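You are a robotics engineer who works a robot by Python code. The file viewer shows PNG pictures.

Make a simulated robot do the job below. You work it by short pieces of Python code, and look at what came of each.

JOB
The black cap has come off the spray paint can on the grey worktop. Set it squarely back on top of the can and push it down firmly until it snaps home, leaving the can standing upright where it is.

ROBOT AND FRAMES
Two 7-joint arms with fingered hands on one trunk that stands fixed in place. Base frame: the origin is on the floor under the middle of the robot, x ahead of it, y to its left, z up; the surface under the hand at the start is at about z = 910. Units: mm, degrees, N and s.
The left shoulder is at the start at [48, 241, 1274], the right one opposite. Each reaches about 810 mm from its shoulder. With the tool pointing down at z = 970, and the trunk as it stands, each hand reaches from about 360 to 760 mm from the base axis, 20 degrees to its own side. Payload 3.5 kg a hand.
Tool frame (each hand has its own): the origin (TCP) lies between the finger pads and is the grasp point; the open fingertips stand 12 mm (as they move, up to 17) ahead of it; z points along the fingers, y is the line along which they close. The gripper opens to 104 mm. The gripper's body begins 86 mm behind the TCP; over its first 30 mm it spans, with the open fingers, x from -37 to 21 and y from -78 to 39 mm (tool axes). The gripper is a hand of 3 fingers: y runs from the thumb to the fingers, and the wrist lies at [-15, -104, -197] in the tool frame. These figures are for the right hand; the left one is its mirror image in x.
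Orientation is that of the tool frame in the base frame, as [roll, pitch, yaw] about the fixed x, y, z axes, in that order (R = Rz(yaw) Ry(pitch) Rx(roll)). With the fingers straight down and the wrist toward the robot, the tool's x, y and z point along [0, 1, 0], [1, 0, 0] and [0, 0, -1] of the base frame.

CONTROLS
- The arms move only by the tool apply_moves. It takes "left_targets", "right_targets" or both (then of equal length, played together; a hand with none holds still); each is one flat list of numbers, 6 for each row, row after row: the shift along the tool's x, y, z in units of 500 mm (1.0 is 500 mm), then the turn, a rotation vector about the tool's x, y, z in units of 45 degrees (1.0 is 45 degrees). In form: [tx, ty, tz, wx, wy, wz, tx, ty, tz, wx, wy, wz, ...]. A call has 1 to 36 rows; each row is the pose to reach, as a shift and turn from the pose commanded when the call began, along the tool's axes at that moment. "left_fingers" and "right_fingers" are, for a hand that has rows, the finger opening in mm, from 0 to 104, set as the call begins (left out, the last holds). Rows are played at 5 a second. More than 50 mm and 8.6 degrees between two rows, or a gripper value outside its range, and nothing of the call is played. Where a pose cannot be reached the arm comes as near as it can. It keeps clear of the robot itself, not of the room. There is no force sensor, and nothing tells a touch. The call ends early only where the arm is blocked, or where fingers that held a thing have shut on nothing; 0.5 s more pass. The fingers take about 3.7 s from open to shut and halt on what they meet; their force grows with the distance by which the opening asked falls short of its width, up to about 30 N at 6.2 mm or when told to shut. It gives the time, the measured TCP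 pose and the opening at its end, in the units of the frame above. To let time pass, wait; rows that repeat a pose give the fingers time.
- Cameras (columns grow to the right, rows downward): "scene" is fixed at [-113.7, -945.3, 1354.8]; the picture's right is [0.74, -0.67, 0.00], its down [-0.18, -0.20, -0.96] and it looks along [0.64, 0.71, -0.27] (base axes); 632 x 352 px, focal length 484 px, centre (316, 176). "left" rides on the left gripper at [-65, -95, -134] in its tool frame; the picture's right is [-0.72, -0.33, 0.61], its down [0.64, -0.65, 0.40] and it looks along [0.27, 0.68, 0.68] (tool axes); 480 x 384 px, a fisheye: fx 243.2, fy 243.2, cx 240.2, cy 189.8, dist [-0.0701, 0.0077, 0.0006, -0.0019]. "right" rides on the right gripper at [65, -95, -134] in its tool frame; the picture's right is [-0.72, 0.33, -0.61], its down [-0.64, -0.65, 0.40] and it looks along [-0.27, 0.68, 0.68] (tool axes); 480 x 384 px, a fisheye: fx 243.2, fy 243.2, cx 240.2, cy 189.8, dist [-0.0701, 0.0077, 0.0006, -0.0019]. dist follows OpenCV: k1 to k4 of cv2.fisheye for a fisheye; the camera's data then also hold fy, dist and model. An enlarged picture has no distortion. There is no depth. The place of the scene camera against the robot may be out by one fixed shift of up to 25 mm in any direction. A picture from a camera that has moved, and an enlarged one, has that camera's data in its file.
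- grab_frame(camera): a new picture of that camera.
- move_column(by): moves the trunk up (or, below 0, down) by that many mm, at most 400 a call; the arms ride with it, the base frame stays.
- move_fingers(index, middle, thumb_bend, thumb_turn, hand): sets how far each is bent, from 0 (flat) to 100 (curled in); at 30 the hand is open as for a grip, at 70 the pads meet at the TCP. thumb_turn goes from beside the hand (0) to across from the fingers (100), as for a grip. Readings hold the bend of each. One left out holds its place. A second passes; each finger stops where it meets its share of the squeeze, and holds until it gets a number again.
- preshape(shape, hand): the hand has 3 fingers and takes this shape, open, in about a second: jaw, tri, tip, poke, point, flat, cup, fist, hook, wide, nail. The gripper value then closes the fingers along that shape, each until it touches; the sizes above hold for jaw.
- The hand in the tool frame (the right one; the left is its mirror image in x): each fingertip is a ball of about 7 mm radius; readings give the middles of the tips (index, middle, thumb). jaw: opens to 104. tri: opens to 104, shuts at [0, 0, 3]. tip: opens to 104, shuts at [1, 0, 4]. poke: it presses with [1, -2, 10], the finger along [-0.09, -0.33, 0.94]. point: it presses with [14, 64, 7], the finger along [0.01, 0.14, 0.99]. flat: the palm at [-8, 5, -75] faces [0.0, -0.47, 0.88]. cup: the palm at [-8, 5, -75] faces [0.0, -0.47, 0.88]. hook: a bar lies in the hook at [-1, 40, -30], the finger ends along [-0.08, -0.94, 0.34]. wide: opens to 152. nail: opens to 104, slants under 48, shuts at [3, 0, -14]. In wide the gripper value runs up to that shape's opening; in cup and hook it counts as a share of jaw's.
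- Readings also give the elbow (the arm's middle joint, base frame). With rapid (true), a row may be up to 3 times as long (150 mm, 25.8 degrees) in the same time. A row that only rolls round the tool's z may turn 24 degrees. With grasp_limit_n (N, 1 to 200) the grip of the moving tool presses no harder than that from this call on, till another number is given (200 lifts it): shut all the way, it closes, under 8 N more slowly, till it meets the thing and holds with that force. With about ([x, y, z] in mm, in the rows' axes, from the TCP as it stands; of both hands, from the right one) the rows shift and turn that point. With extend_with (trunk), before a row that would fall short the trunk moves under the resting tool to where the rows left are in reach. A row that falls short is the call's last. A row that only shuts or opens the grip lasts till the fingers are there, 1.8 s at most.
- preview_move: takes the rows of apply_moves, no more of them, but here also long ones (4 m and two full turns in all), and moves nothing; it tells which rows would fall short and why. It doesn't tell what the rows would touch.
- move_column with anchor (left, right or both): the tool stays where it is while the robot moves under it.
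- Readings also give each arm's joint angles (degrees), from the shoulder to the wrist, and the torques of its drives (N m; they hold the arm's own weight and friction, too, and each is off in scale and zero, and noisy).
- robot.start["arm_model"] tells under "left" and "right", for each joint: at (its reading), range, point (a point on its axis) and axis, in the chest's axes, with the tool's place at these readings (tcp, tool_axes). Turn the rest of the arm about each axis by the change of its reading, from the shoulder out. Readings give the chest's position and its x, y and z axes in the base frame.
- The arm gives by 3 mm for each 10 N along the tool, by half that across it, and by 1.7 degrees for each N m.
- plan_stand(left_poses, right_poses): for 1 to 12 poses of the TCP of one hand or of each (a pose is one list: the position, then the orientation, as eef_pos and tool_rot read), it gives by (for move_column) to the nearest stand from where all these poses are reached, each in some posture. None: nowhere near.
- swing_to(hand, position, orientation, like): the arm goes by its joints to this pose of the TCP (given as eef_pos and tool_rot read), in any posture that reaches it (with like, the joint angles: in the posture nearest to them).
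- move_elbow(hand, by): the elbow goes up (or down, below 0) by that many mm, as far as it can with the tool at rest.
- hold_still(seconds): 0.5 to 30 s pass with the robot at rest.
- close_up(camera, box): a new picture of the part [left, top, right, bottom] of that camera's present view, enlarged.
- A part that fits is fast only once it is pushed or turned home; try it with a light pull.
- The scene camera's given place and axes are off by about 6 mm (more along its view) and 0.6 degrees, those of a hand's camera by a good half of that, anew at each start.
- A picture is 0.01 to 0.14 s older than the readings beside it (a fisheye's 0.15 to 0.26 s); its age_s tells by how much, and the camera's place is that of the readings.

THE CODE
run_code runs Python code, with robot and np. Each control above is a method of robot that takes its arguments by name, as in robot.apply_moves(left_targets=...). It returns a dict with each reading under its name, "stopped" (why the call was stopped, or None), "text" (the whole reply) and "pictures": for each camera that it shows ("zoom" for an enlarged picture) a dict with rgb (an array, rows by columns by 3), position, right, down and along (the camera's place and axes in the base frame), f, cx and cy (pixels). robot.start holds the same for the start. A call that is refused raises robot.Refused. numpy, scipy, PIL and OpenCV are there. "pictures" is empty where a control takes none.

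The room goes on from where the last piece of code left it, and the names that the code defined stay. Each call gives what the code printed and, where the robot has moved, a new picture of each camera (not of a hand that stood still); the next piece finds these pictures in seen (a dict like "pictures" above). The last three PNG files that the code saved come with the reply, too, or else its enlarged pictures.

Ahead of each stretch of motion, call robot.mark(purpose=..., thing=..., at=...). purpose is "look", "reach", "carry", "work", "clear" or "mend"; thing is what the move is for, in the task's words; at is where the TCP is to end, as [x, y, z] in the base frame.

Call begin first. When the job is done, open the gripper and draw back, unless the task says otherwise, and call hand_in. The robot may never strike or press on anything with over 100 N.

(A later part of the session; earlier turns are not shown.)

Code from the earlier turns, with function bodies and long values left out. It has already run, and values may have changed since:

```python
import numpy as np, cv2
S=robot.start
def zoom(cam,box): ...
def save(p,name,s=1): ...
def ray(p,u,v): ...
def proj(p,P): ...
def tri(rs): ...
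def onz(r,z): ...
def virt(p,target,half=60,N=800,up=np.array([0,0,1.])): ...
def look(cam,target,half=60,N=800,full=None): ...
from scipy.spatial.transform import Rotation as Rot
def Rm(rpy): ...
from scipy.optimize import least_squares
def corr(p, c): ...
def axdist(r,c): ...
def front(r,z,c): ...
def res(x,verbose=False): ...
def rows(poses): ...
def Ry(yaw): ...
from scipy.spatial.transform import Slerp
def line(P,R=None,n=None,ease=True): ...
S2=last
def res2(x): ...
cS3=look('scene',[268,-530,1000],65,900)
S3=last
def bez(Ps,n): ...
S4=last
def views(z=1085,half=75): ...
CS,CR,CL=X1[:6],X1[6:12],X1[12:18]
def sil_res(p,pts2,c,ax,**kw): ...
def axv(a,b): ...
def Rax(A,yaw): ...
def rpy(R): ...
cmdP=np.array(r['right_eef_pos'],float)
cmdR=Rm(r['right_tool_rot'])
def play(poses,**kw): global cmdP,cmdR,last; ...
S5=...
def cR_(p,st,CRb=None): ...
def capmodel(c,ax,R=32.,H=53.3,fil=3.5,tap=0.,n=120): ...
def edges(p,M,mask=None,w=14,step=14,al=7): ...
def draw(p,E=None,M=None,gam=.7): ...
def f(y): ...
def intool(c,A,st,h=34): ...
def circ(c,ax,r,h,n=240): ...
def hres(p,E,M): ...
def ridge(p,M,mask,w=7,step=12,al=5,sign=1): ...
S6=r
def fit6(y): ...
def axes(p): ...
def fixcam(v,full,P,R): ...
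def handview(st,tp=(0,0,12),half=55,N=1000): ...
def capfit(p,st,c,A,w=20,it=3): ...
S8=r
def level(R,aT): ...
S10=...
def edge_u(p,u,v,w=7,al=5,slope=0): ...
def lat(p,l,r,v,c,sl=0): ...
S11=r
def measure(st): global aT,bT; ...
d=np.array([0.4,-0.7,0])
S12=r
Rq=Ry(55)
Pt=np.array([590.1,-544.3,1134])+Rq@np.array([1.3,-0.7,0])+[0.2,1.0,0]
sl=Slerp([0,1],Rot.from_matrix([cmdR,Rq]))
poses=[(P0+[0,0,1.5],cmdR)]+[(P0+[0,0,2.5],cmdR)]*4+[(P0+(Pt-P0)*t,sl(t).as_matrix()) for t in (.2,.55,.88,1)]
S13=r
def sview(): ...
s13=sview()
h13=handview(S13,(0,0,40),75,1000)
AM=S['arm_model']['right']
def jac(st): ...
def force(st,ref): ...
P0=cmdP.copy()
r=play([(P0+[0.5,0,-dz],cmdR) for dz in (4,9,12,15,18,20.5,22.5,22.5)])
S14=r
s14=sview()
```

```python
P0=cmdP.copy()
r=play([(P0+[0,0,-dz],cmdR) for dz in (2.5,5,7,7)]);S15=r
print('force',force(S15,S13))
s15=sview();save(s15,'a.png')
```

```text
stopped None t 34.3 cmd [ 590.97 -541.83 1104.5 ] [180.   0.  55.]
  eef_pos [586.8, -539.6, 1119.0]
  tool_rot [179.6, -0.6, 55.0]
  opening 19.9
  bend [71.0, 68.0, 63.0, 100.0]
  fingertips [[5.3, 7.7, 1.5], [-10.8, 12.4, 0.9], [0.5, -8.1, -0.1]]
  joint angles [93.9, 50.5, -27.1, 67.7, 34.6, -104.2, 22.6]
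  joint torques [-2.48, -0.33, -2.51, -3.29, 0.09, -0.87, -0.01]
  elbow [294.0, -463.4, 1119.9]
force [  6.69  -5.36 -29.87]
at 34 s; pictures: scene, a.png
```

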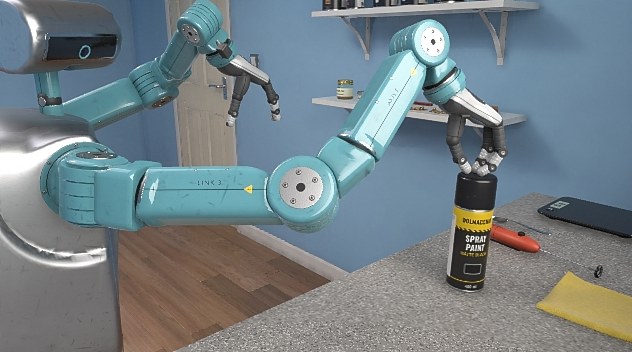

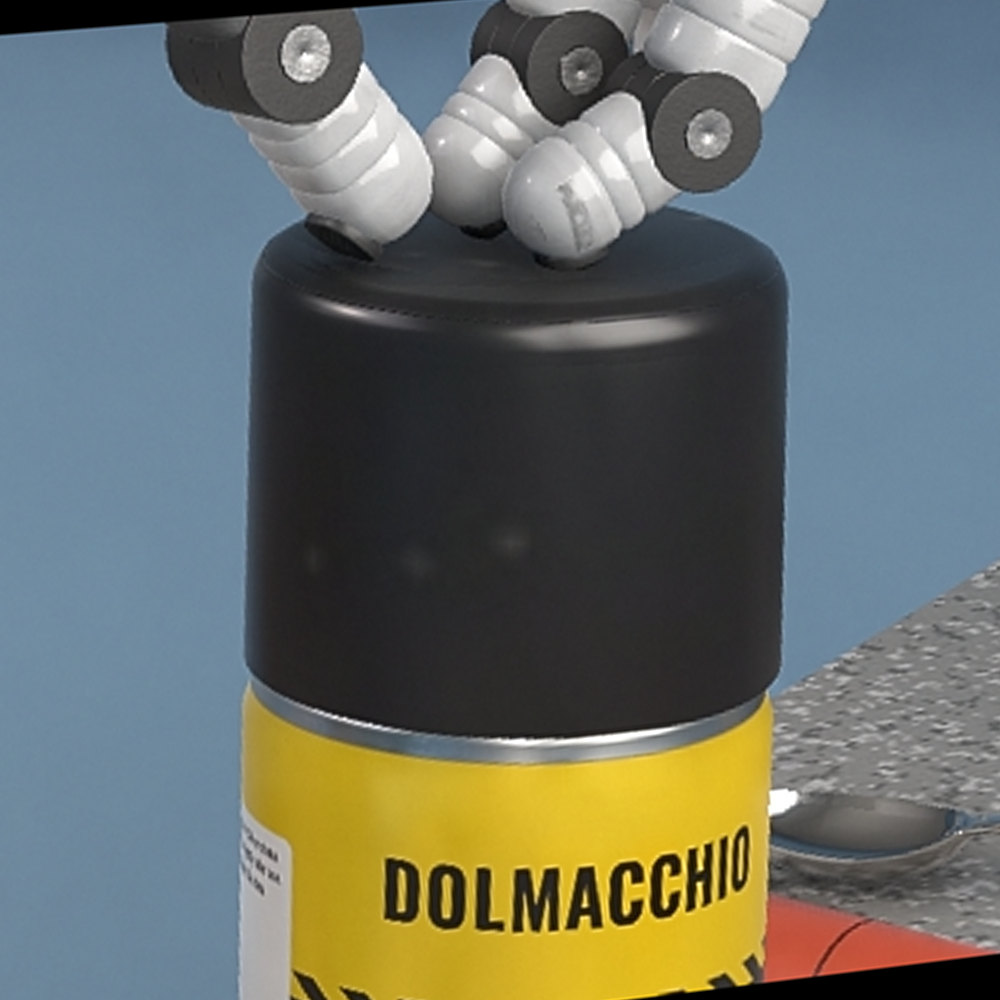

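```python
robot.mark(purpose='mend',thing='spray paint can',at=[590,-543,1136])
P0=cmdP.copy()
r=play([(P0+[0,0,dz],cmdR) for dz in (2,4.5,7,9.5,12,14.5,17,19.5,23,28,33)]);S16=r
print('force',force(S16,S13))
s16=sview();save(s16,'a.png')
```

```text
stopped None t 37.0 cmd [ 590.97 -541.83 1137.5 ] [180.   0.  55.]
  eef_pos [591.3, -542.3, 1135.5]
  tool_rot [-179.9, 0.1, 54.8]
  opening 20.7
  bend [63.0, 62.0, 62.0, 100.0]
  fingertips [[6.5, 17.0, 4.0], [-11.8, 17.2, 4.5], [0.2, -16.7, 3.1]]
  joint angles [99.0, 48.5, -28.7, 63.3, 32.4, -105.3, 20.2]
  joint torques [12.53, -0.3, 2.36, 3.33, -0.01, 0.57, 0.18]
  elbow [300.7, -459.0, 1135.8]
force [ 0.51  0.53 -0.64]
at 37 s; pictures: scene, right, a.png
```

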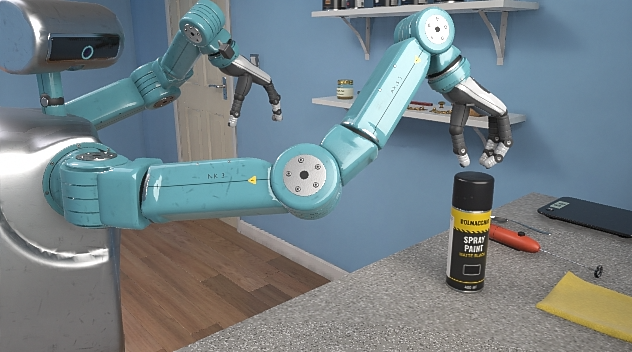

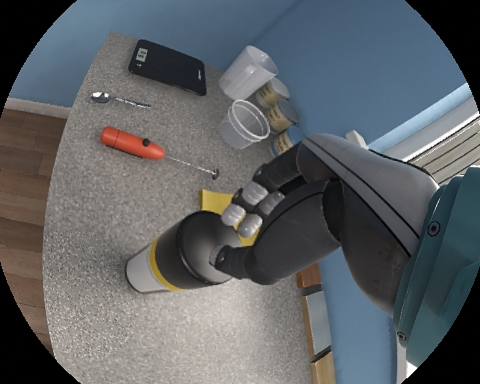

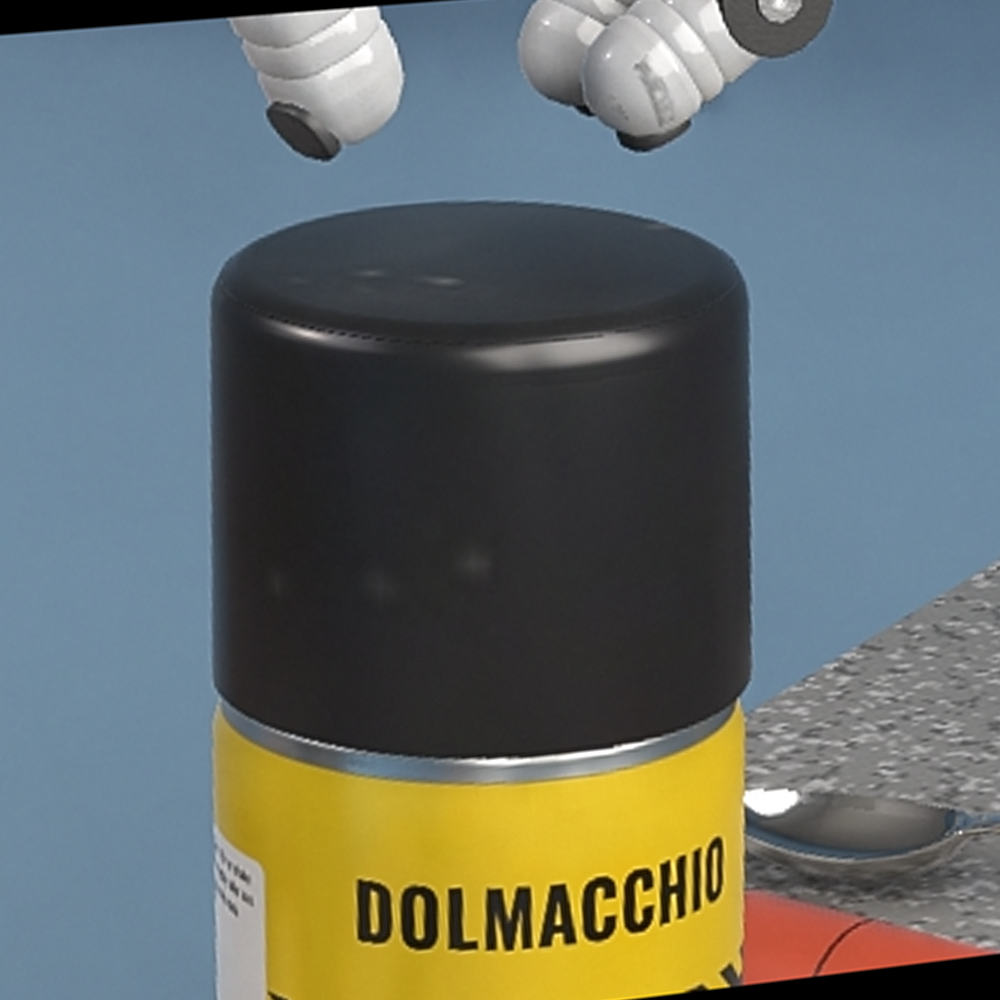

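```python
palm=np.array([-8,5,-75.]);nrm=np.array([0,-.47,.88]);nrm/=np.linalg.norm(nrm)
Rpalm=level(Ry(55),-nrm)
top=np.array([590.3,-544.3,1111.])
Pend=top-Rpalm@palm
robot.mark(purpose='work',thing='black cap',at=[float(v) for v in Pend])
r=robot.preshape(shape='flat',hand='right');print(r['stopped'],r['right_eef_pos'],r['right_fingertips'],r['right_bend'])
print('tips below palm plane',(np.array(r['right_fingertips'])-palm)@nrm)
poses=line(Pend+[0,0.8,36],Rpalm,7)
pv=robot.preview_move(right_targets=rows(poses+[(Pend-[0,0,25],Rpalm)]));print(pv['text'])
if 'every row is in reach' in pv['text'] and ((np.array(r['right_fingertips'])-palm)@nrm).max()<25:
    r=play(poses);S17=r
    s17=corr(look('scene',np.array([591.5,-544.3,1125])+[5,-7,28],130,1100),CS);save(s17,'a.png')
    h17=handview(S17,palm+nrm*15,90,1000);save(h17,'b.png')
```

```text
None [591.4, -542.1, 1135.2] [[11.6, 94.2, -22.2], [-10.9, 100.2, -13.4], [45.7, 54.8, -46.7]] [2.0, 4.0, 33.0, 8.0]
tips below palm plane [4.55 9.49 1.5 ]
every row is in reach
right fingertips at the last pose, as now bent (base frame): [[686.0, -588.0, 1079.0], [681.0, -612.0, 1074.0], [668.0, -535.0, 1083.0]]
stopped None t 39.8 cmd [ 620.22 -554.68 1078.49] [151.89   0.    55.  ]
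  eef_pos [620.7, -555.2, 1077.6]
  tool_rot [151.9, -0.1, 55.4]
  opening 96.0
  bend [0.0, 0.0, 32.0, 0.0]
  fingertips [[12.0, 95.9, -24.6], [-11.6, 106.3, -19.7], [42.2, 56.2, -46.1]]
  joint angles [63.5, 61.6, -19.6, 94.5, 26.0, -77.1, 40.5]
  joint torques [11.23, 5.27, 4.43, 1.87, -0.34, 0.61, 0.15]
  elbow [229.0, -501.0, 1047.8]
at 40 s; pictures: scene, right, a.png, b.png
```

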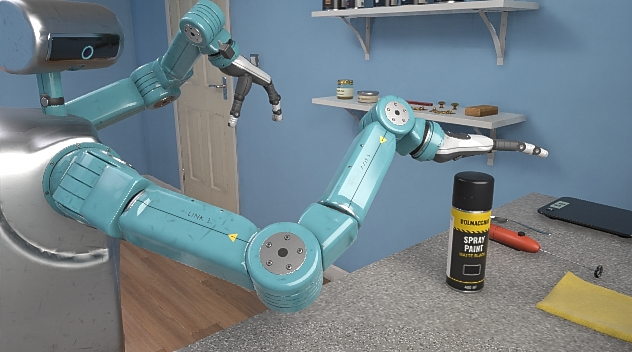

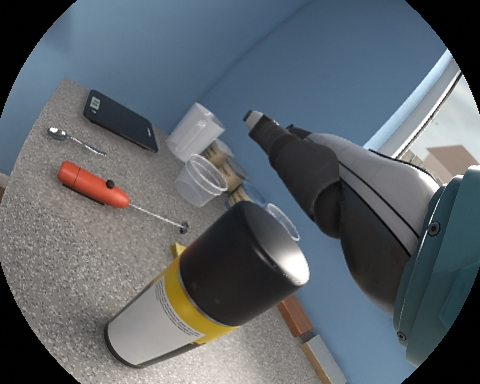

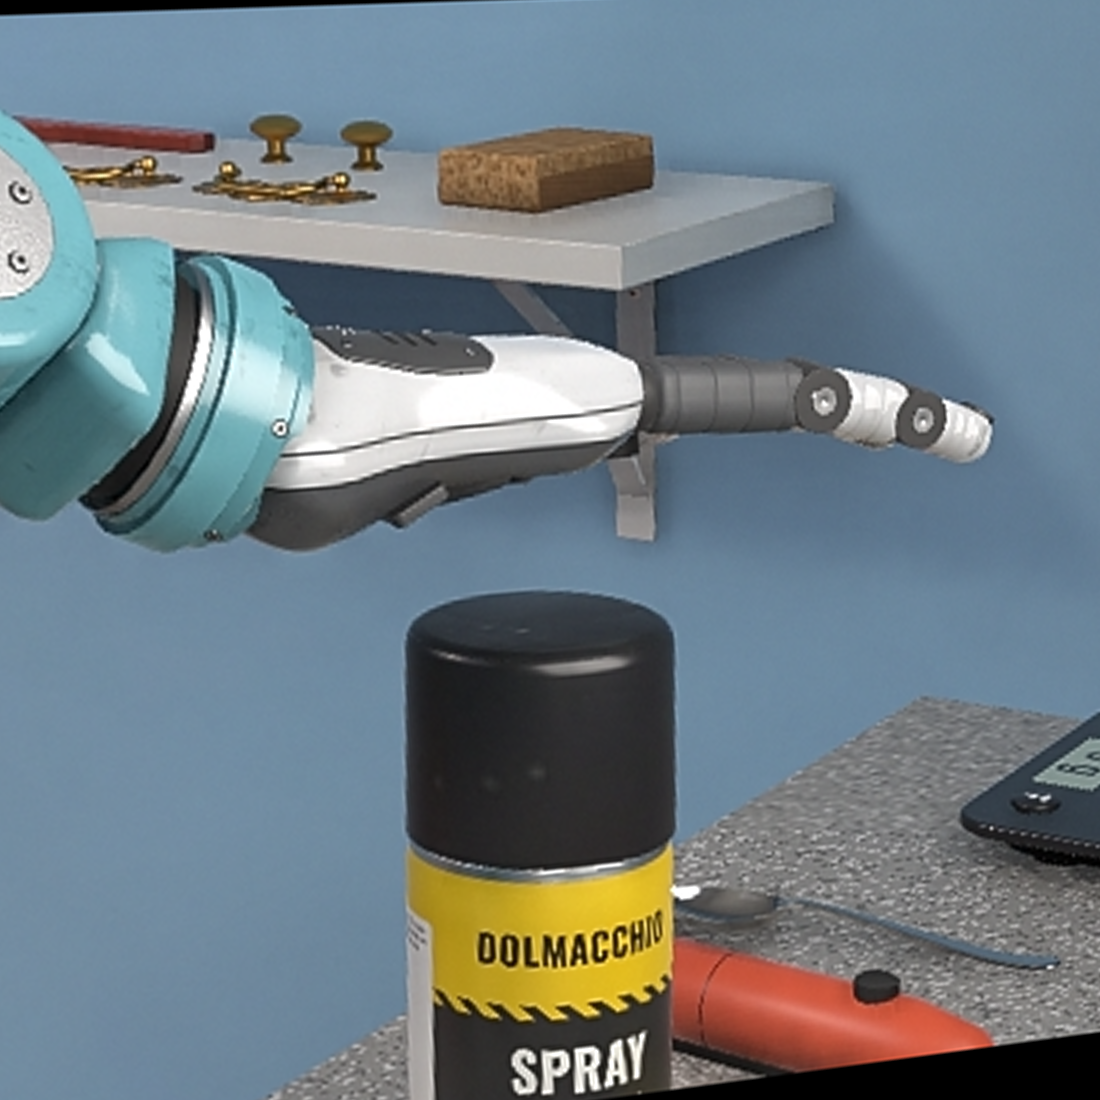

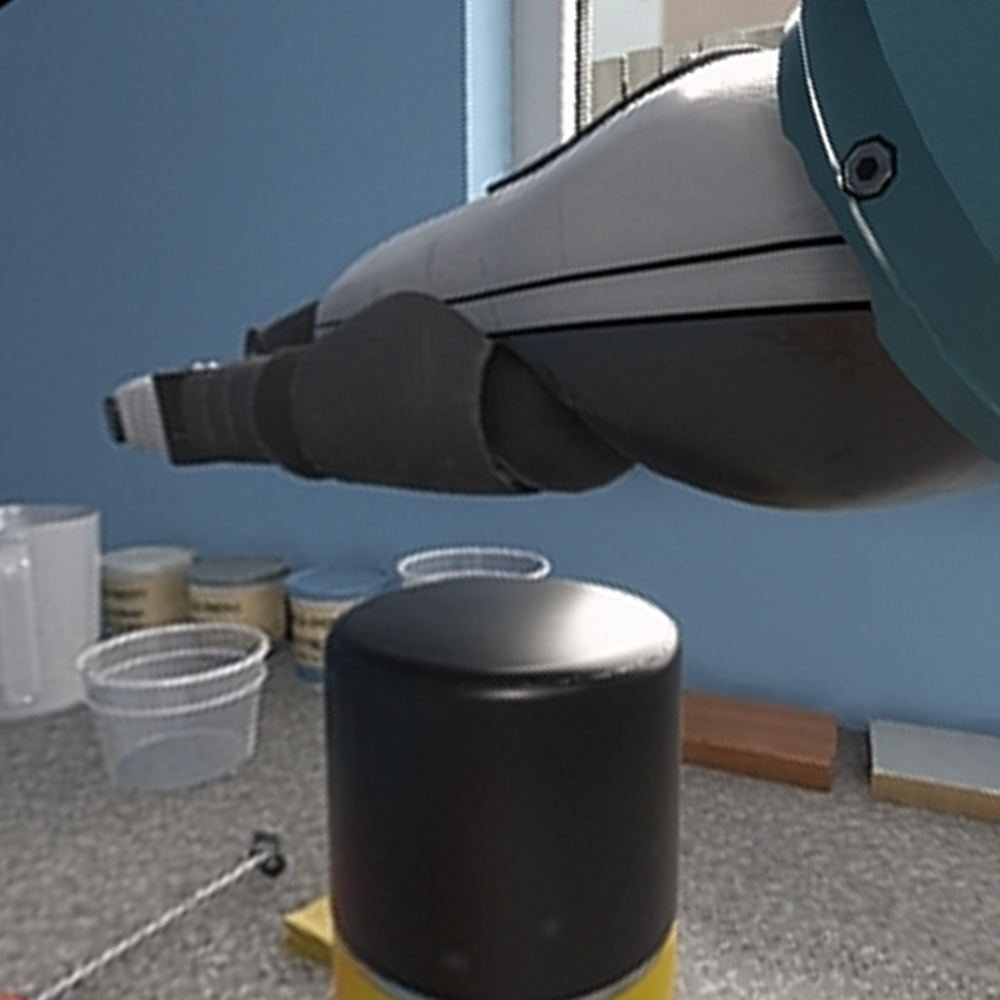

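```python
R17=Rm(S17['right_tool_rot']);P17=np.array(S17['right_eef_pos']);uu=np.array([0,nrm[2],-nrm[1]])
def pal(X,R=R17,P=P17):
    t=R.T@(X-P);return t,np.array([t[0],(t-palm)@uu,(t-palm)@nrm])
X,e=tri([ray(s17,298,551),ray(h17,810,513)]);print('heel',X,e,pal(X))
# pad corner seen earlier from the scene camera in another pose
def toolray(p,u,v,st):
    o,d=ray(p,u,v);R=Rm(st['right_tool_rot']);return R.T@(o-np.array(st['right_eef_pos'])),R.T@d
t,e=tri([toolray(s17,403,529,S17),toolray(corr(cS3,CS),447,220,S3)]);print('pad',t,e,(t-palm)@uu,(t-palm)@nrm)
for nm,p,uv,xs in (('thumb base',h17,(550,493),(5,12,20,28)),('flange',s17,(170,551),(-15,-25)),('pad',s17,(403,529),(-15,-8))):
    o,d=toolray(p,*uv,S17)
    for x_ in xs:
        t=o+d*(x_-o[0])/d[0];print(nm,t,round((t-palm)@uu,1),round((t-palm)@nrm,1))
a=corr(look('scene',P17+R17@(palm-uu*35+nrm*5)+[5,-7,28],65,1000),CS)
b=handview(S17,palm-uu*38+nrm*12,65,1000)
save(draw(a,gam=.6),'a.png');save(draw(b,gam=.6),'b.png')
c=corr(look('scene',np.array([474,-85,1225+25]),90,1000),CS);save(draw(c,gam=.7),'c.png')
```

```text
heel [ 537.89 -513.   1136.12] [np.float64(2.3873633598319706), np.float64(2.3873633598316437)] (array([-12.19, -53.69, -95.04]), array([-12.19, -61.21,   9.98]))
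pad [-29.97 -35.67 -91.26] [np.float64(0.387240981554901), np.float64(0.3872409815548831)] -43.53465440638443 4.818875102596692
thumb base [  5.   -27.02 -83.65] -32.3 7.5
thumb base [ 12.   -35.03 -89.76] -42.3 5.8
thumb base [ 20.   -44.17 -96.73] -53.6 4.0
thumb base [  28.    -53.32 -103.71] -65.0 2.1
flange [ -15.    -81.49 -112.19] -93.8 7.9
flange [ -25.    -83.34 -116.21] -97.3 5.3
pad [-15.   -32.02 -84.28] -37.0 9.3
pad [ -8.   -30.25 -81.2 ] -34.0 11.1
at 40 s; pictures: a.png, b.png, c.png
```

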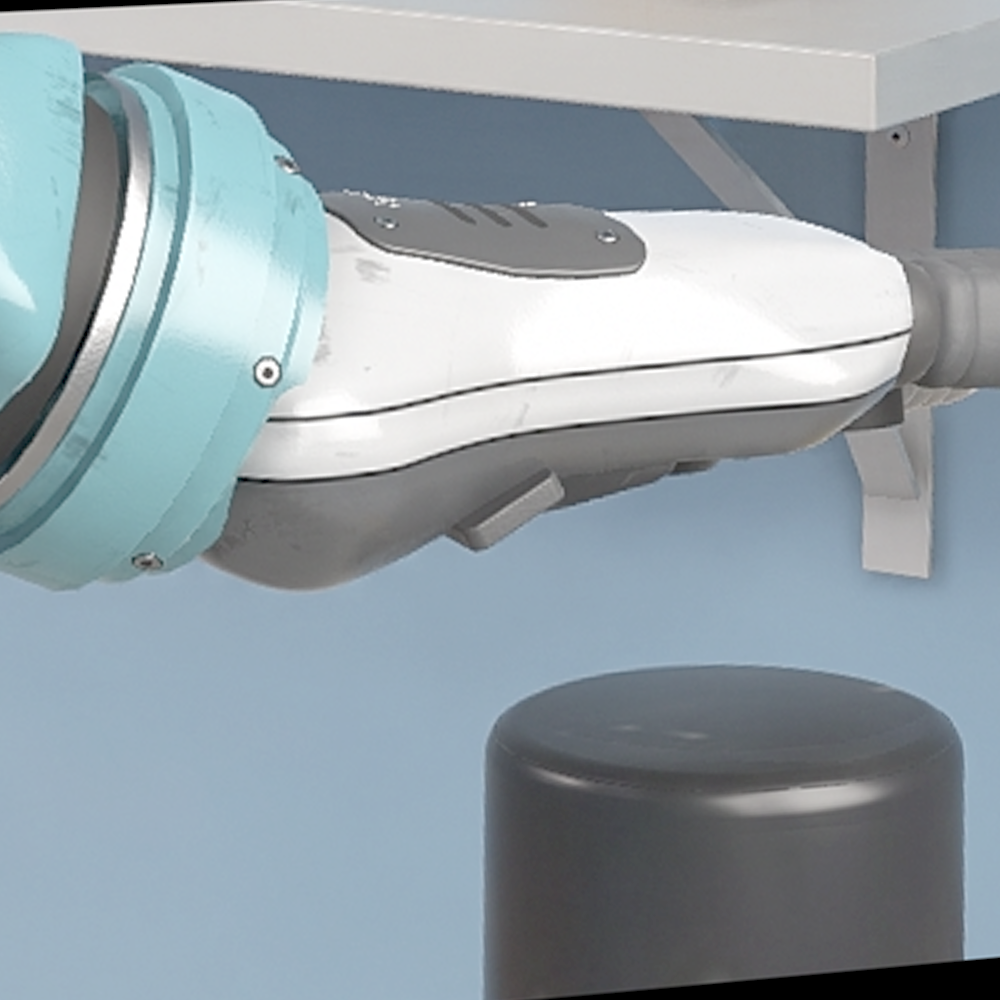

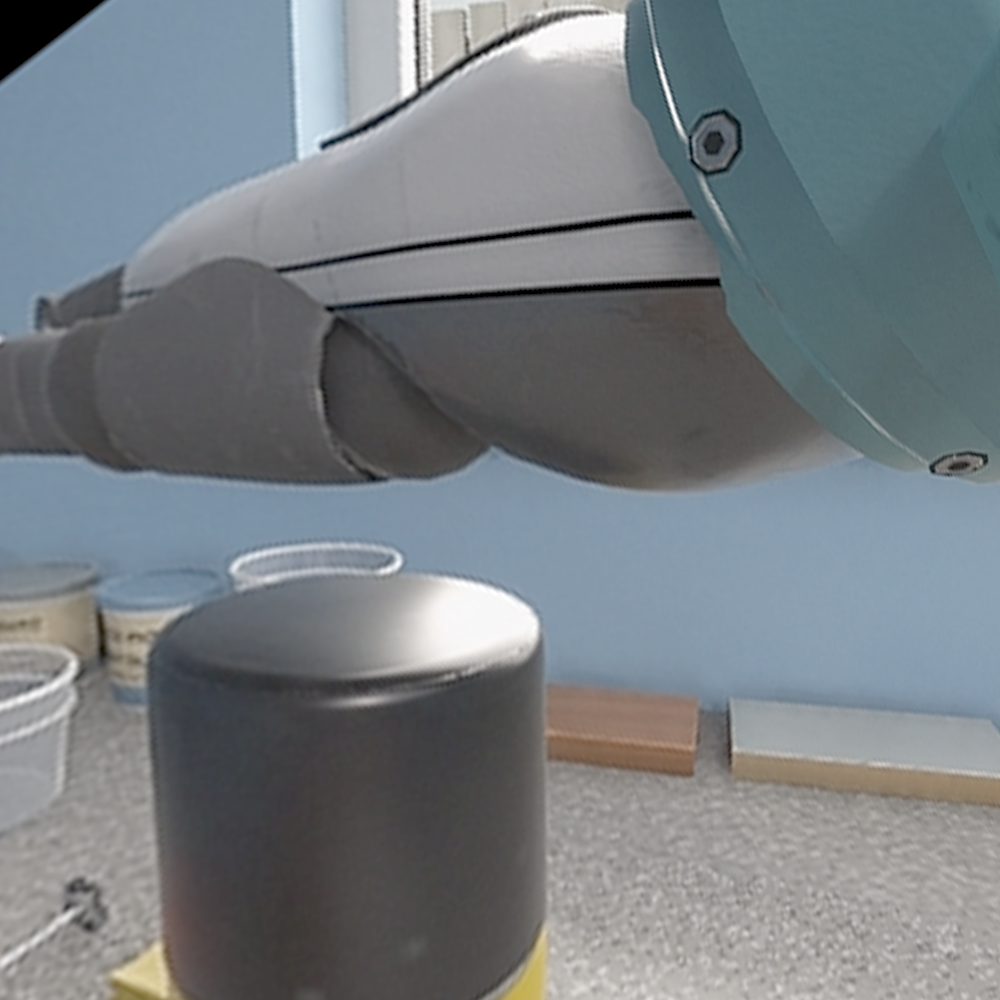

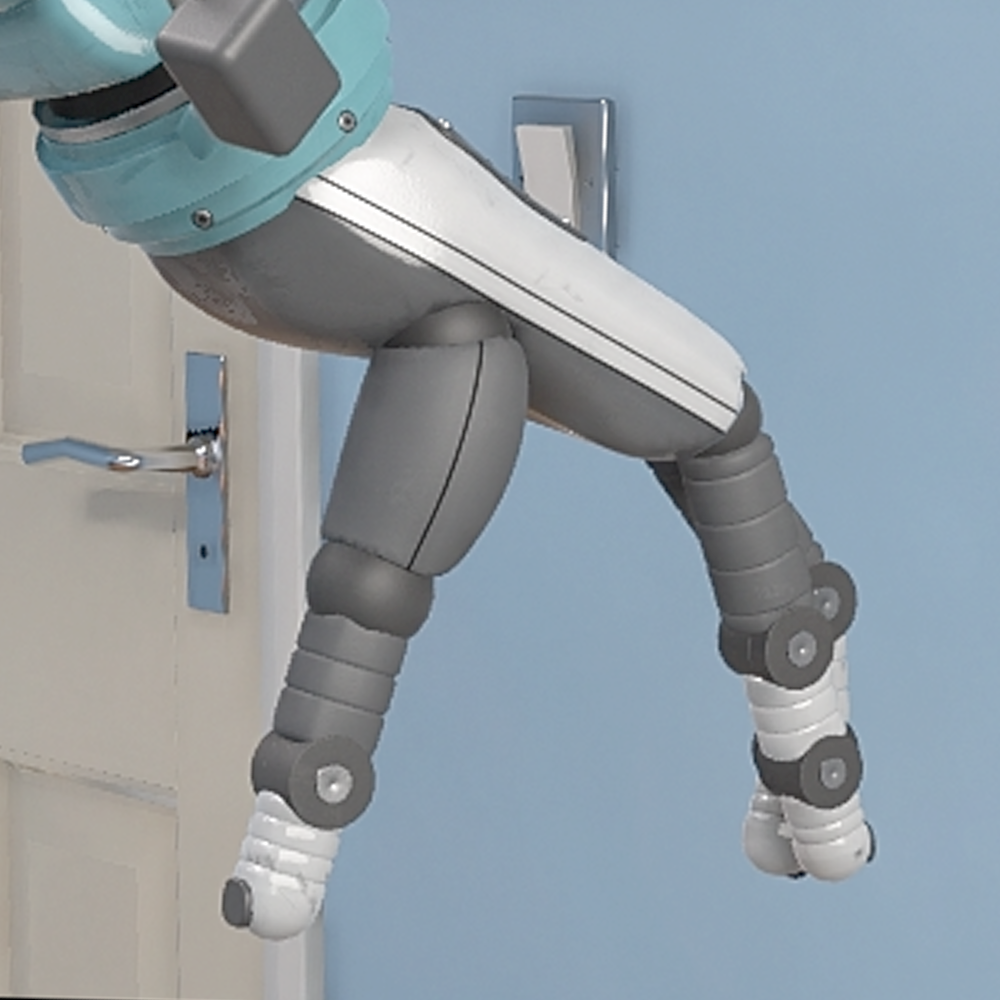

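```python
cp=palm+uu*(-51)+nrm*10;cp[0]=-10
off=P17-cmdP
Pc=top-R17@cp-off;print(Pc,cmdP)
robot.mark(purpose='work',thing='black cap',at=[float(v) for v in Pc+off-[0,0,3]])
path=bez([cmdP,cmdP+(Pc-cmdP)*[.6,.6,0],Pc+[0,0,20],Pc+[0,0,4]],5)
r=play([(p,cmdR) for p in path]+[(Pc-[0,0,dz],cmdR) for dz in (-1,2,5,8,10)]);S18=r
print('force',force(S18,S17))
def sview2(): return corr(look('scene',np.array([591.5,-544.3,1078])+[5,-7,28],60,1000),CS)
s18=sview2();save(s18,'a.png')
h18=handview(S18,cp+nrm*25,60,1000);save(draw(h18,gam=.7),'b.png')
```

```text
[ 662.98 -581.98 1053.39] [ 620.22 -554.68 1078.49]
stopped None t 42.1 cmd [ 662.98 -581.98 1043.39] [151.89   0.    55.  ]
  eef_pos [662.8, -580.9, 1047.8]
  tool_rot [152.5, -0.2, 55.2]
  opening 96.0
  bend [0.0, 0.0, 70.0, 0.0]
  fingertips [[12.0, 95.9, -24.6], [-11.6, 106.3, -19.7], [40.2, 57.2, -46.8]]
  joint angles [67.8, 56.2, -23.9, 79.4, 23.4, -67.2, 36.5]
  joint torques [7.42, 3.44, 1.65, 0.89, 0.27, -0.49, -0.07]
  elbow [253.5, -482.6, 1044.5]
force [-1.38  2.01 -6.68]
at 42 s; pictures: scene, right, a.png, b.png
```

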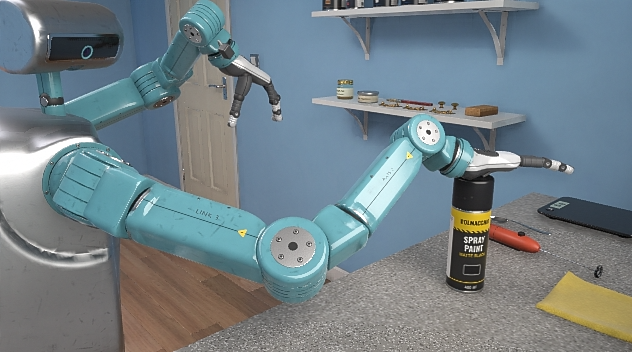

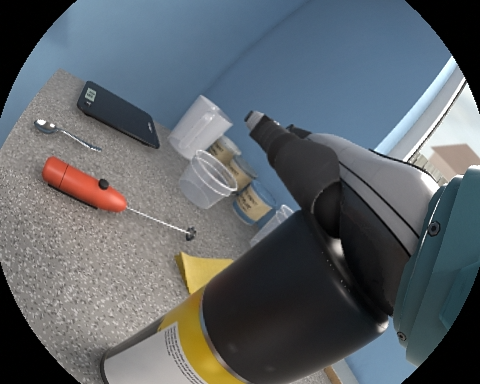

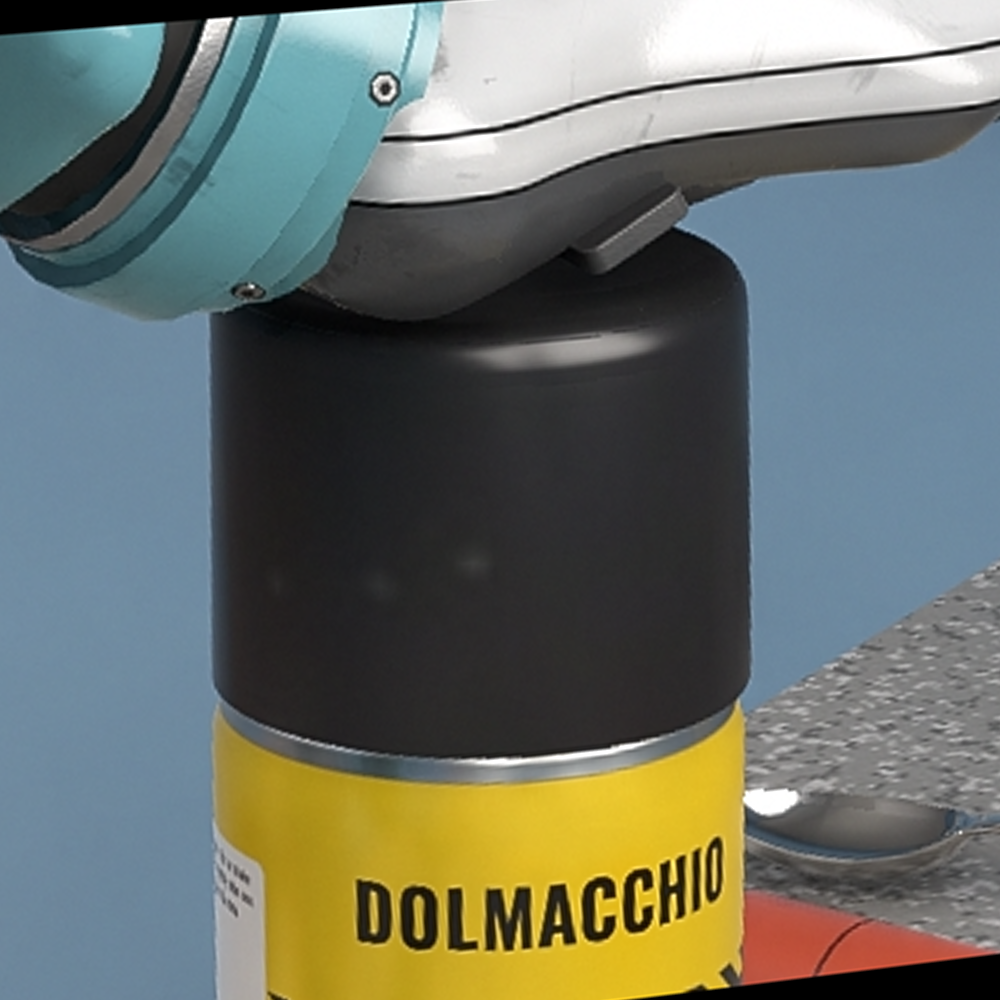

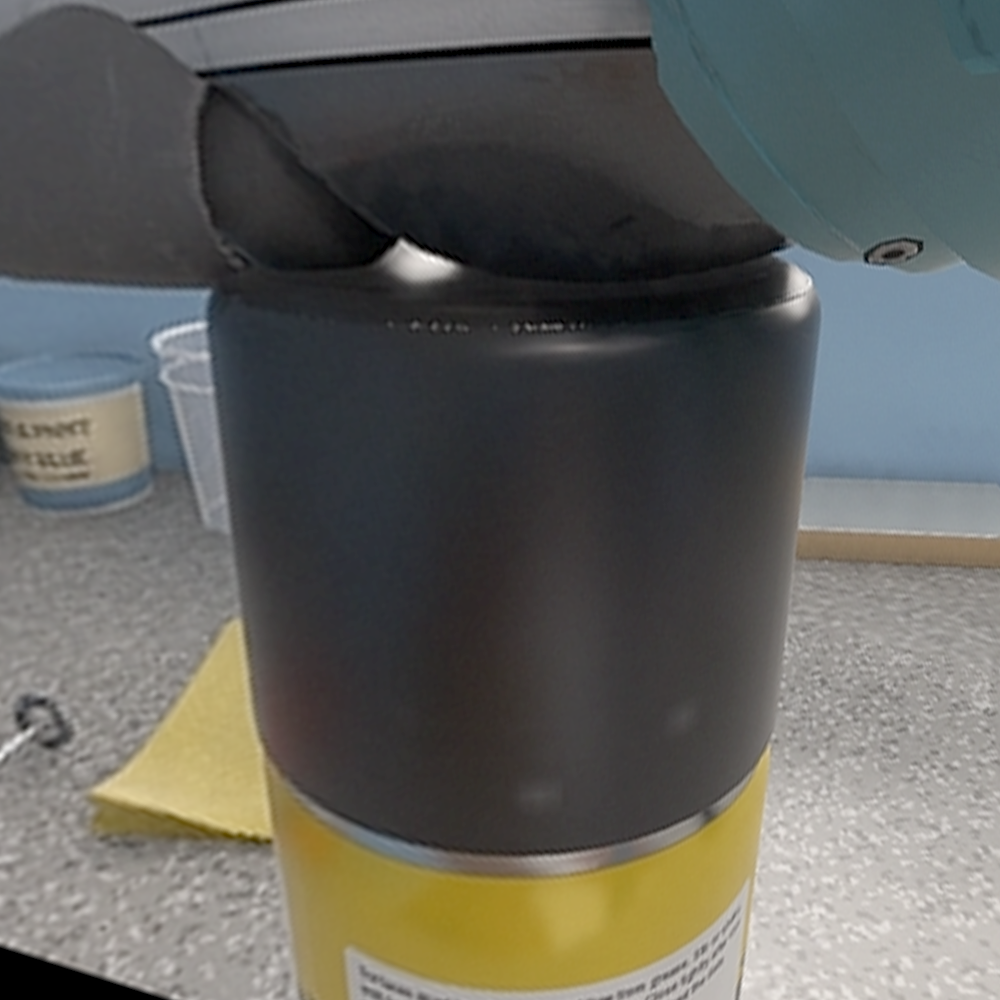

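```python
def jac(st,tp=None):
    pts_=np.array(AM['point'],float);ax=np.array(AM['axis'],float);tcp=np.array(AM['tcp'],float)+cp@np.array(AM['tool_axes'])
    dq=np.radians(np.array(st['right_joint angles'])-AM['at'])
    for i in range(7):
        Q=Rot.from_rotvec(ax[i]*dq[i]).as_matrix();o=pts_[i].copy()
        pts_[i+1:]=(pts_[i+1:]-o)@Q.T+o;ax[i+1:]=ax[i+1:]@Q.T;tcp=Q@(tcp-o)+o
    return np.cross(ax,tcp-pts_)@np.array(st['chest axes'])/1000
print('before',force(S18,S17))
P0=cmdP.copy()
r=play([(P0-[0,0,dz],cmdR) for dz in (3,6,9,12,14)]);S19=r
print('force',force(S19,S17))
s19=sview2();save(s19,'a.png')
h19=handview(S19,cp+nrm*25,60,1000);save(draw(h19,gam=.7),'b.png')
```

```text
before [-2.55  2.66 -8.14]
stopped None t 43.3 cmd [ 662.98 -581.98 1029.39] [151.89   0.    55.  ]
  eef_pos [660.2, -580.4, 1044.3]
  tool_rot [153.9, -0.9, 55.2]
  opening 96.0
  bend [0.0, 0.0, 70.0, 0.0]
  fingertips [[12.0, 95.9, -24.6], [-11.6, 106.3, -19.7], [40.4, 55.4, -46.9]]
  joint angles [68.2, 55.9, -23.6, 78.5, 24.8, -67.9, 35.9]
  joint torques [-2.62, 0.49, -3.42, -2.44, 1.36, -2.66, -0.48]
  elbow [254.4, -484.6, 1046.0]
force [ -8.74   5.28 -28.03]
at 43 s; pictures: scene, a.png, b.png
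```

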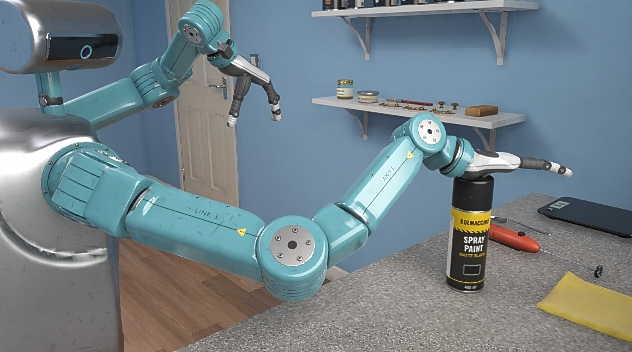

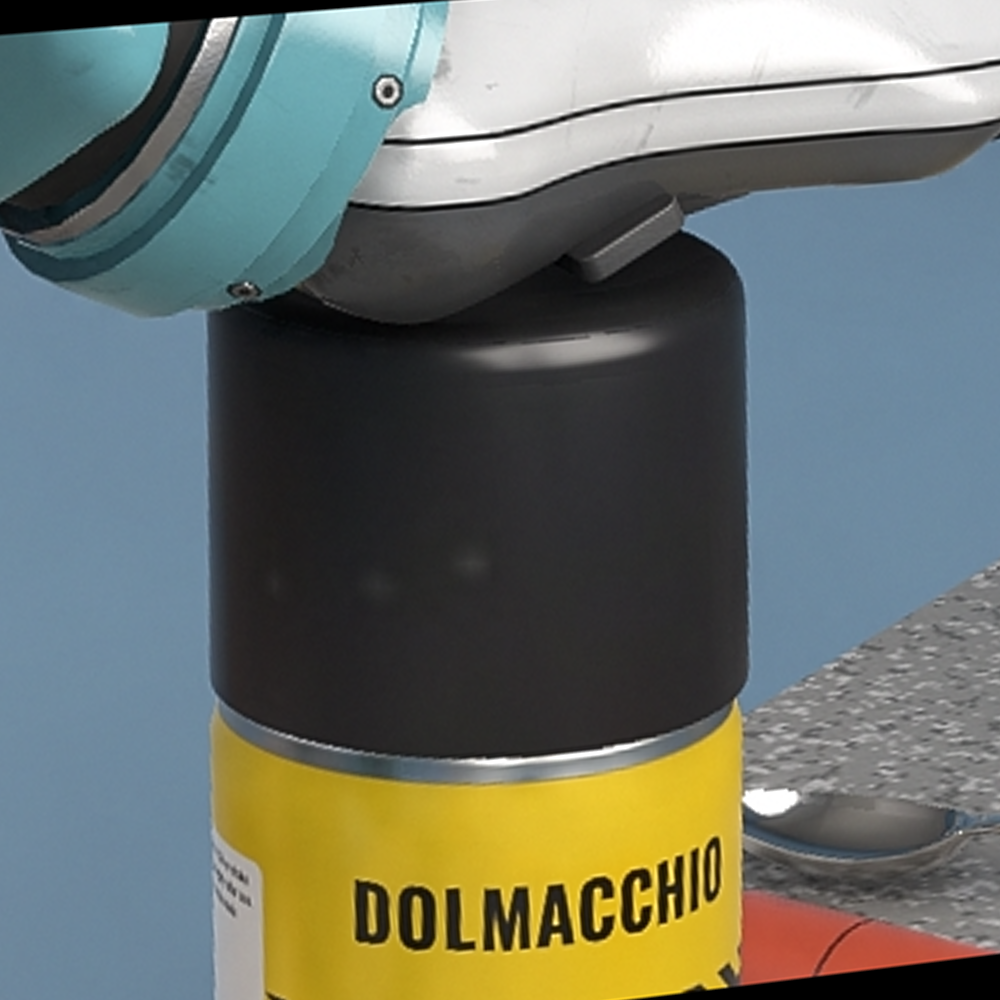

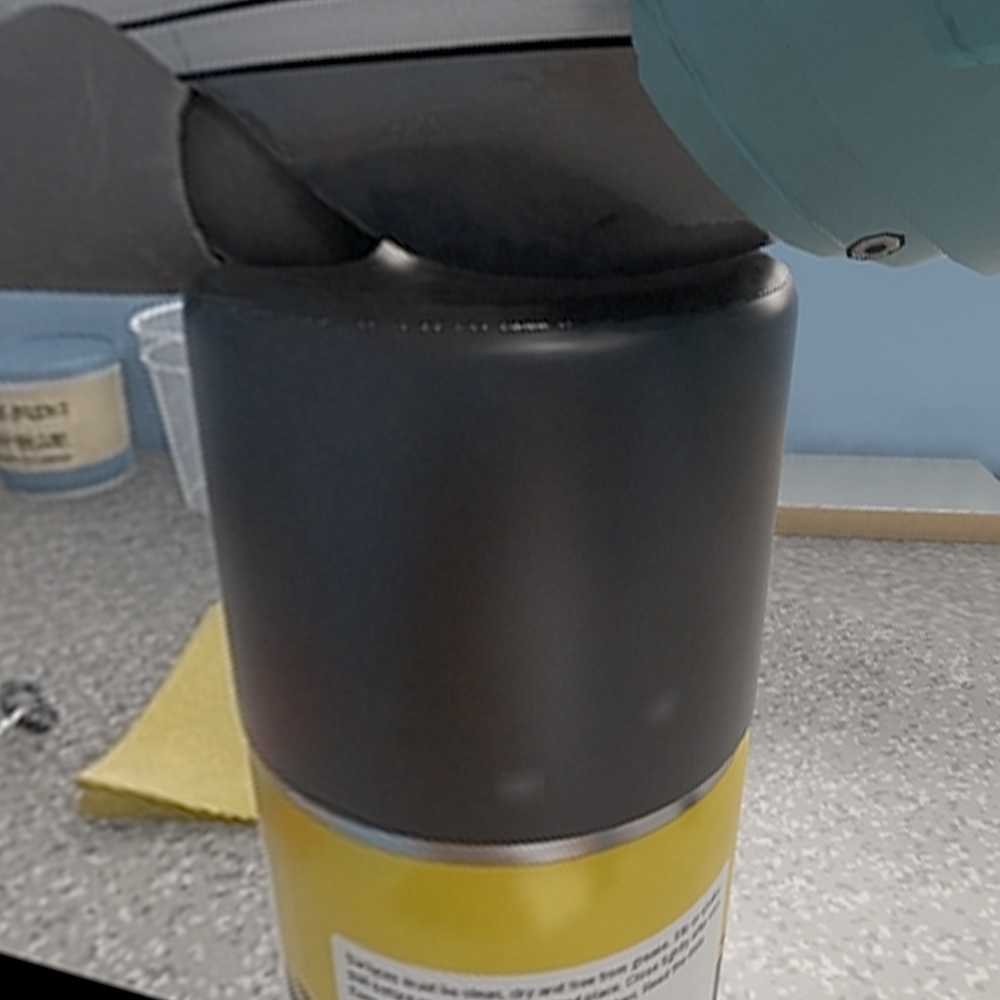

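```python
P0=cmdP.copy();fw=np.array([.84,-.54,0])
r=play([(P0-[0,0,dz]+fw*dz*.2,cmdR) for dz in (3,6,8.5,10)]);S20=r
print('force',force(S20,S17),r['chest position'],S17['chest position'])
s20=sview2();save(s20,'a.png')
```

```text
stopped None t 44.6 cmd [ 664.66 -583.06 1019.39] [151.89   0.    55.  ]
  eef_pos [661.1, -578.6, 1042.9]
  tool_rot [154.2, -1.3, 55.2]
  opening 96.0
  bend [0.0, 0.0, 70.0, 0.0]
  fingertips [[12.0, 95.9, -24.6], [-11.6, 106.3, -19.7], [40.2, 56.9, -47.3]]
  joint angles [68.5, 55.5, -23.6, 77.7, 25.1, -67.9, 35.6]
  joint torques [-9.7, -1.27, -6.3, -4.94, 2.04, -3.68, -0.7]
  elbow [256.6, -482.1, 1045.7]
force [-11.59   5.87 -41.33] [69.2, 3.1, 1125.6] [71.8, 0.3, 1124.1]
at 45 s; pictures: scene, a.png
```

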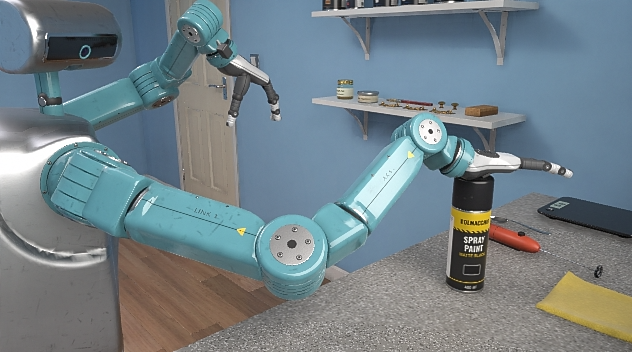

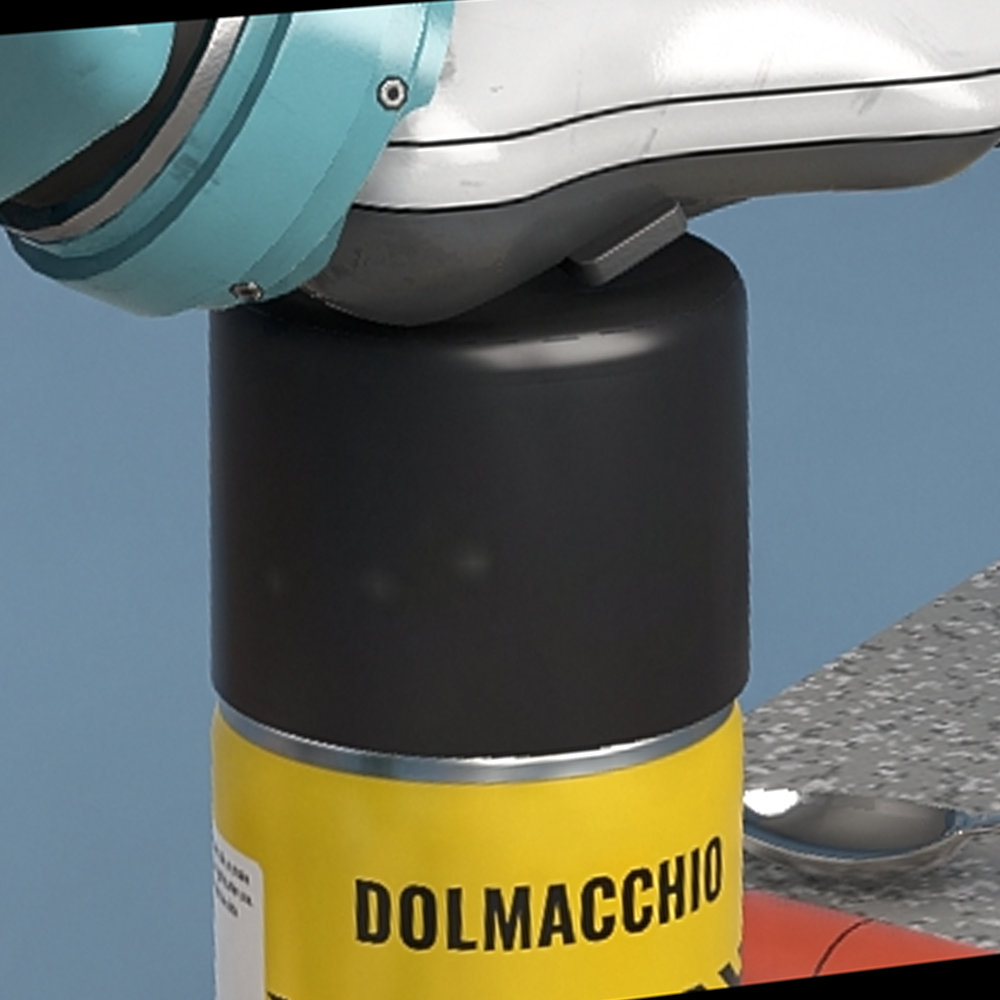

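```python
def kin(st):
    pts_=np.array(AM['point'],float);ax=np.array(AM['axis'],float);tcp=np.array(AM['tcp'],float)
    dq=np.radians(np.array(st['right_joint angles'])-AM['at'])
    for i in range(7):
        Q=Rot.from_rotvec(ax[i]*dq[i]).as_matrix();o=pts_[i].copy()
        pts_[i+1:]=(pts_[i+1:]-o)@Q.T+o;ax[i+1:]=ax[i+1:]@Q.T;tcp=Q@(tcp-o)+o
    C=np.array(st['chest axes']);return ((pts_-tcp)@C+st['right_eef_pos'])/1000,ax@C
# gravity model from the free poses
def greg(st):
    p,a=kin(st);T=np.array(st['right_eef_pos'])/1000;R=Rm(st['right_tool_rot'])
    ms=[(p[3],3),(p[4],4),(p[5],5),(p[6],6),(T+R@palm/1000,7),(T+R@np.array([.065,-.095,-.134]),7)]
    A=np.zeros((7,len(ms)))
    for k,(c,n) in enumerate(ms):
        A[:n,k]=(np.cross(a,c-p)[:n,2])*9.81
    return np.c_[A,np.eye(7)]
free=[S,S2,S4,S5,S6,S8,S10,S11,S13,S16,S17]
A=np.vstack([greg(s_) for s_ in free]);b=np.concatenate([s_['right_joint torques'] for s_ in free])
w=np.tile(1/np.array([.5,.5,.3,.3,.12,.1,.04]),len(free))
gm=np.linalg.lstsq(A*w[:,None],b*w,rcond=None)[0];print(gm,(A@gm-b).reshape(-1,7).std(0))
def wrench(st):
    tau=np.array(st['right_joint torques'])-greg(st)@gm;p,a=kin(st)
    sg=np.hypot([.5,.5,.3,.3,.12,.1,.04],.05*tau)
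    f=lambda y:(np.cross(a,(top+[y[3],y[4],0])/1000-p)@y[:3]-tau)/sg
    s=least_squares(f,[0,0,-30,0,0]);sd=np.sqrt(np.diag(np.linalg.inv(s.jac.T@s.jac)))
    print('F, contact offset',s.x,'sd',sd,'chi2',round(2*s.cost,1));return s.x
for st in (S14,S15,S18,S19,S20): wrench(st)
h20=handview(S20,cp+nrm*25,60,1000);save(draw(h20,gam=.7),'b.png')
```

```text
[ 1.96  0.9   0.44  0.66  0.34  0.    0.16 -1.01 -0.64  0.04  0.1   0.03
  0.16] [0.42 0.35 0.24 0.24 0.06 0.04 0.03]
F, contact offset [  2.62  -0.75 -18.73  42.76  -4.67] sd [ 3.25  1.47  2.75 54.72 22.87] chi2 1.9
F, contact offset [  2.01  -2.89 -31.42 -42.25  18.66] sd [ 3.53  1.54  3.21 28.61 11.72] chi2 2.2
F, contact offset [  1.    -0.27  -7.3  102.19 -27.62] sd [ 2.58  1.04  1.27 53.15 25.31] chi2 0.4
F, contact offset [ -2.52   1.6  -25.28  50.53  -8.81] sd [ 3.61  1.41  1.99 19.16  8.93] chi2 1.5
F, contact offset [ -2.     1.73 -36.39  45.06  -5.44] sd [ 4.51  1.8   2.58 16.45  7.65] chi2 6.3
at 45 s; pictures: b.png
```

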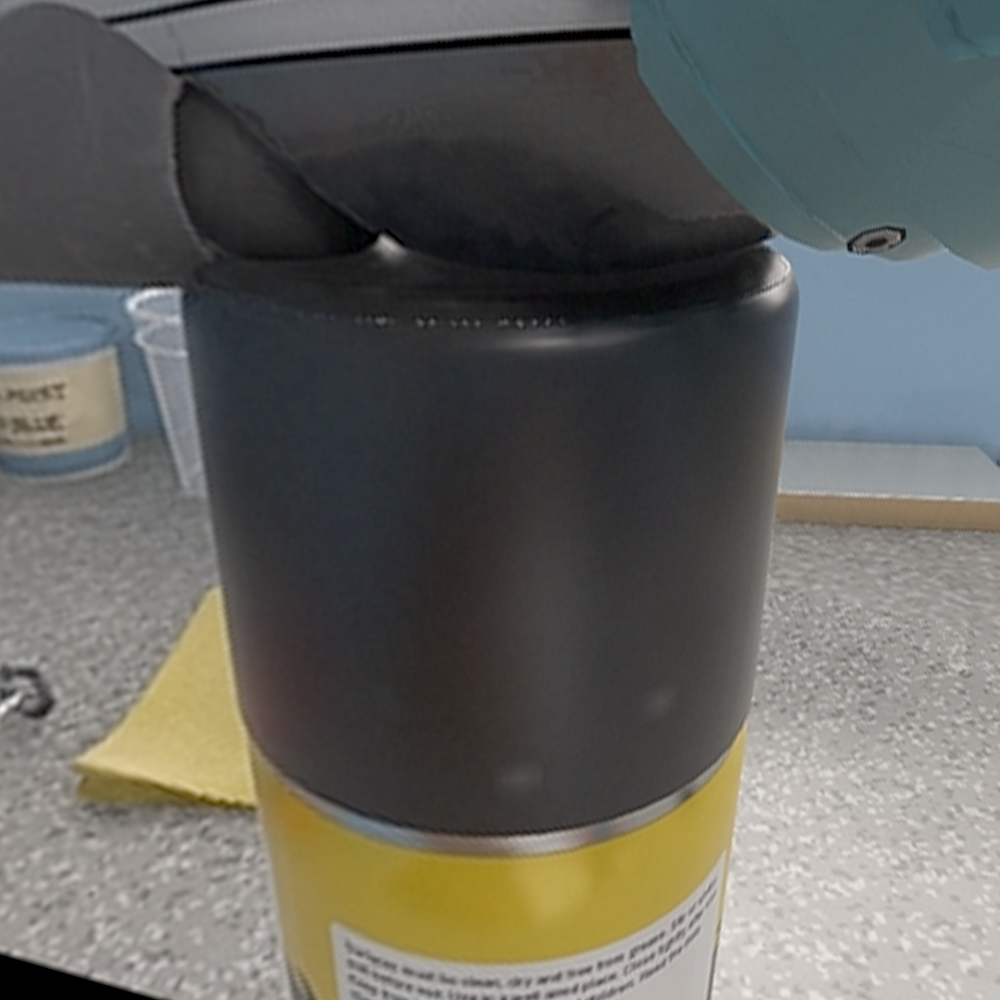

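```python
piv=palm+uu*(-45)+nrm*6.5;piv[0]=0
Cp=cmdP+cmdR@piv
xh=Ry(55)[:,0];yh=Ry(55)[:,1]
rv=-xh*np.radians(7)+yh*np.radians(2)
Q=Rot.from_rotvec(rv).as_matrix();print('fingers up',(Q@yh)[2],'thumb side up',(Q@xh)[2])
assert (Q@yh)[2]>0 and (Q@xh)[2]>0
poses=[]
for t in (.2,.5,.8,1):
    R=Rot.from_rotvec(rv*t).as_matrix()@cmdR;poses.append((Cp-R@piv-[0,0,3*t],R))
r=play(poses);S21=r
wrench(S21);print('force',force(S21,S17))
s21=sview2();save(s21,'a.png')
h21=handview(S21,cp+nrm*25,60,1000);save(draw(h21,gam=.7),'b.png')
```

```text
fingers up 0.12184457123601948 thumb side up 0.03481273463886266
stopped None t 45.7 cmd [ 671.54 -585.44 1026.14] [144.89  -2.    55.12]
  eef_pos [662.8, -579.5, 1049.2]
  tool_rot [150.7, -1.5, 55.9]
  opening 96.0
  bend [0.0, 0.0, 70.0, 0.0]
  fingertips [[12.0, 95.9, -24.6], [-11.6, 106.3, -19.7], [41.2, 55.9, -47.0]]
  joint angles [66.2, 56.6, -23.0, 80.1, 23.4, -64.8, 37.7]
  joint torques [-10.39, -2.61, -7.15, -4.34, 2.24, -2.53, 0.02]
  elbow [249.2, -486.1, 1042.6]
F, contact offset [  0.17   2.74 -40.96  -3.65   1.31] sd [ 3.82  1.74  2.37 10.12  6.16] chi2 5.0
force [ -7.93   6.16 -42.01]
at 46 s; pictures: scene, right, a.png, b.png
```

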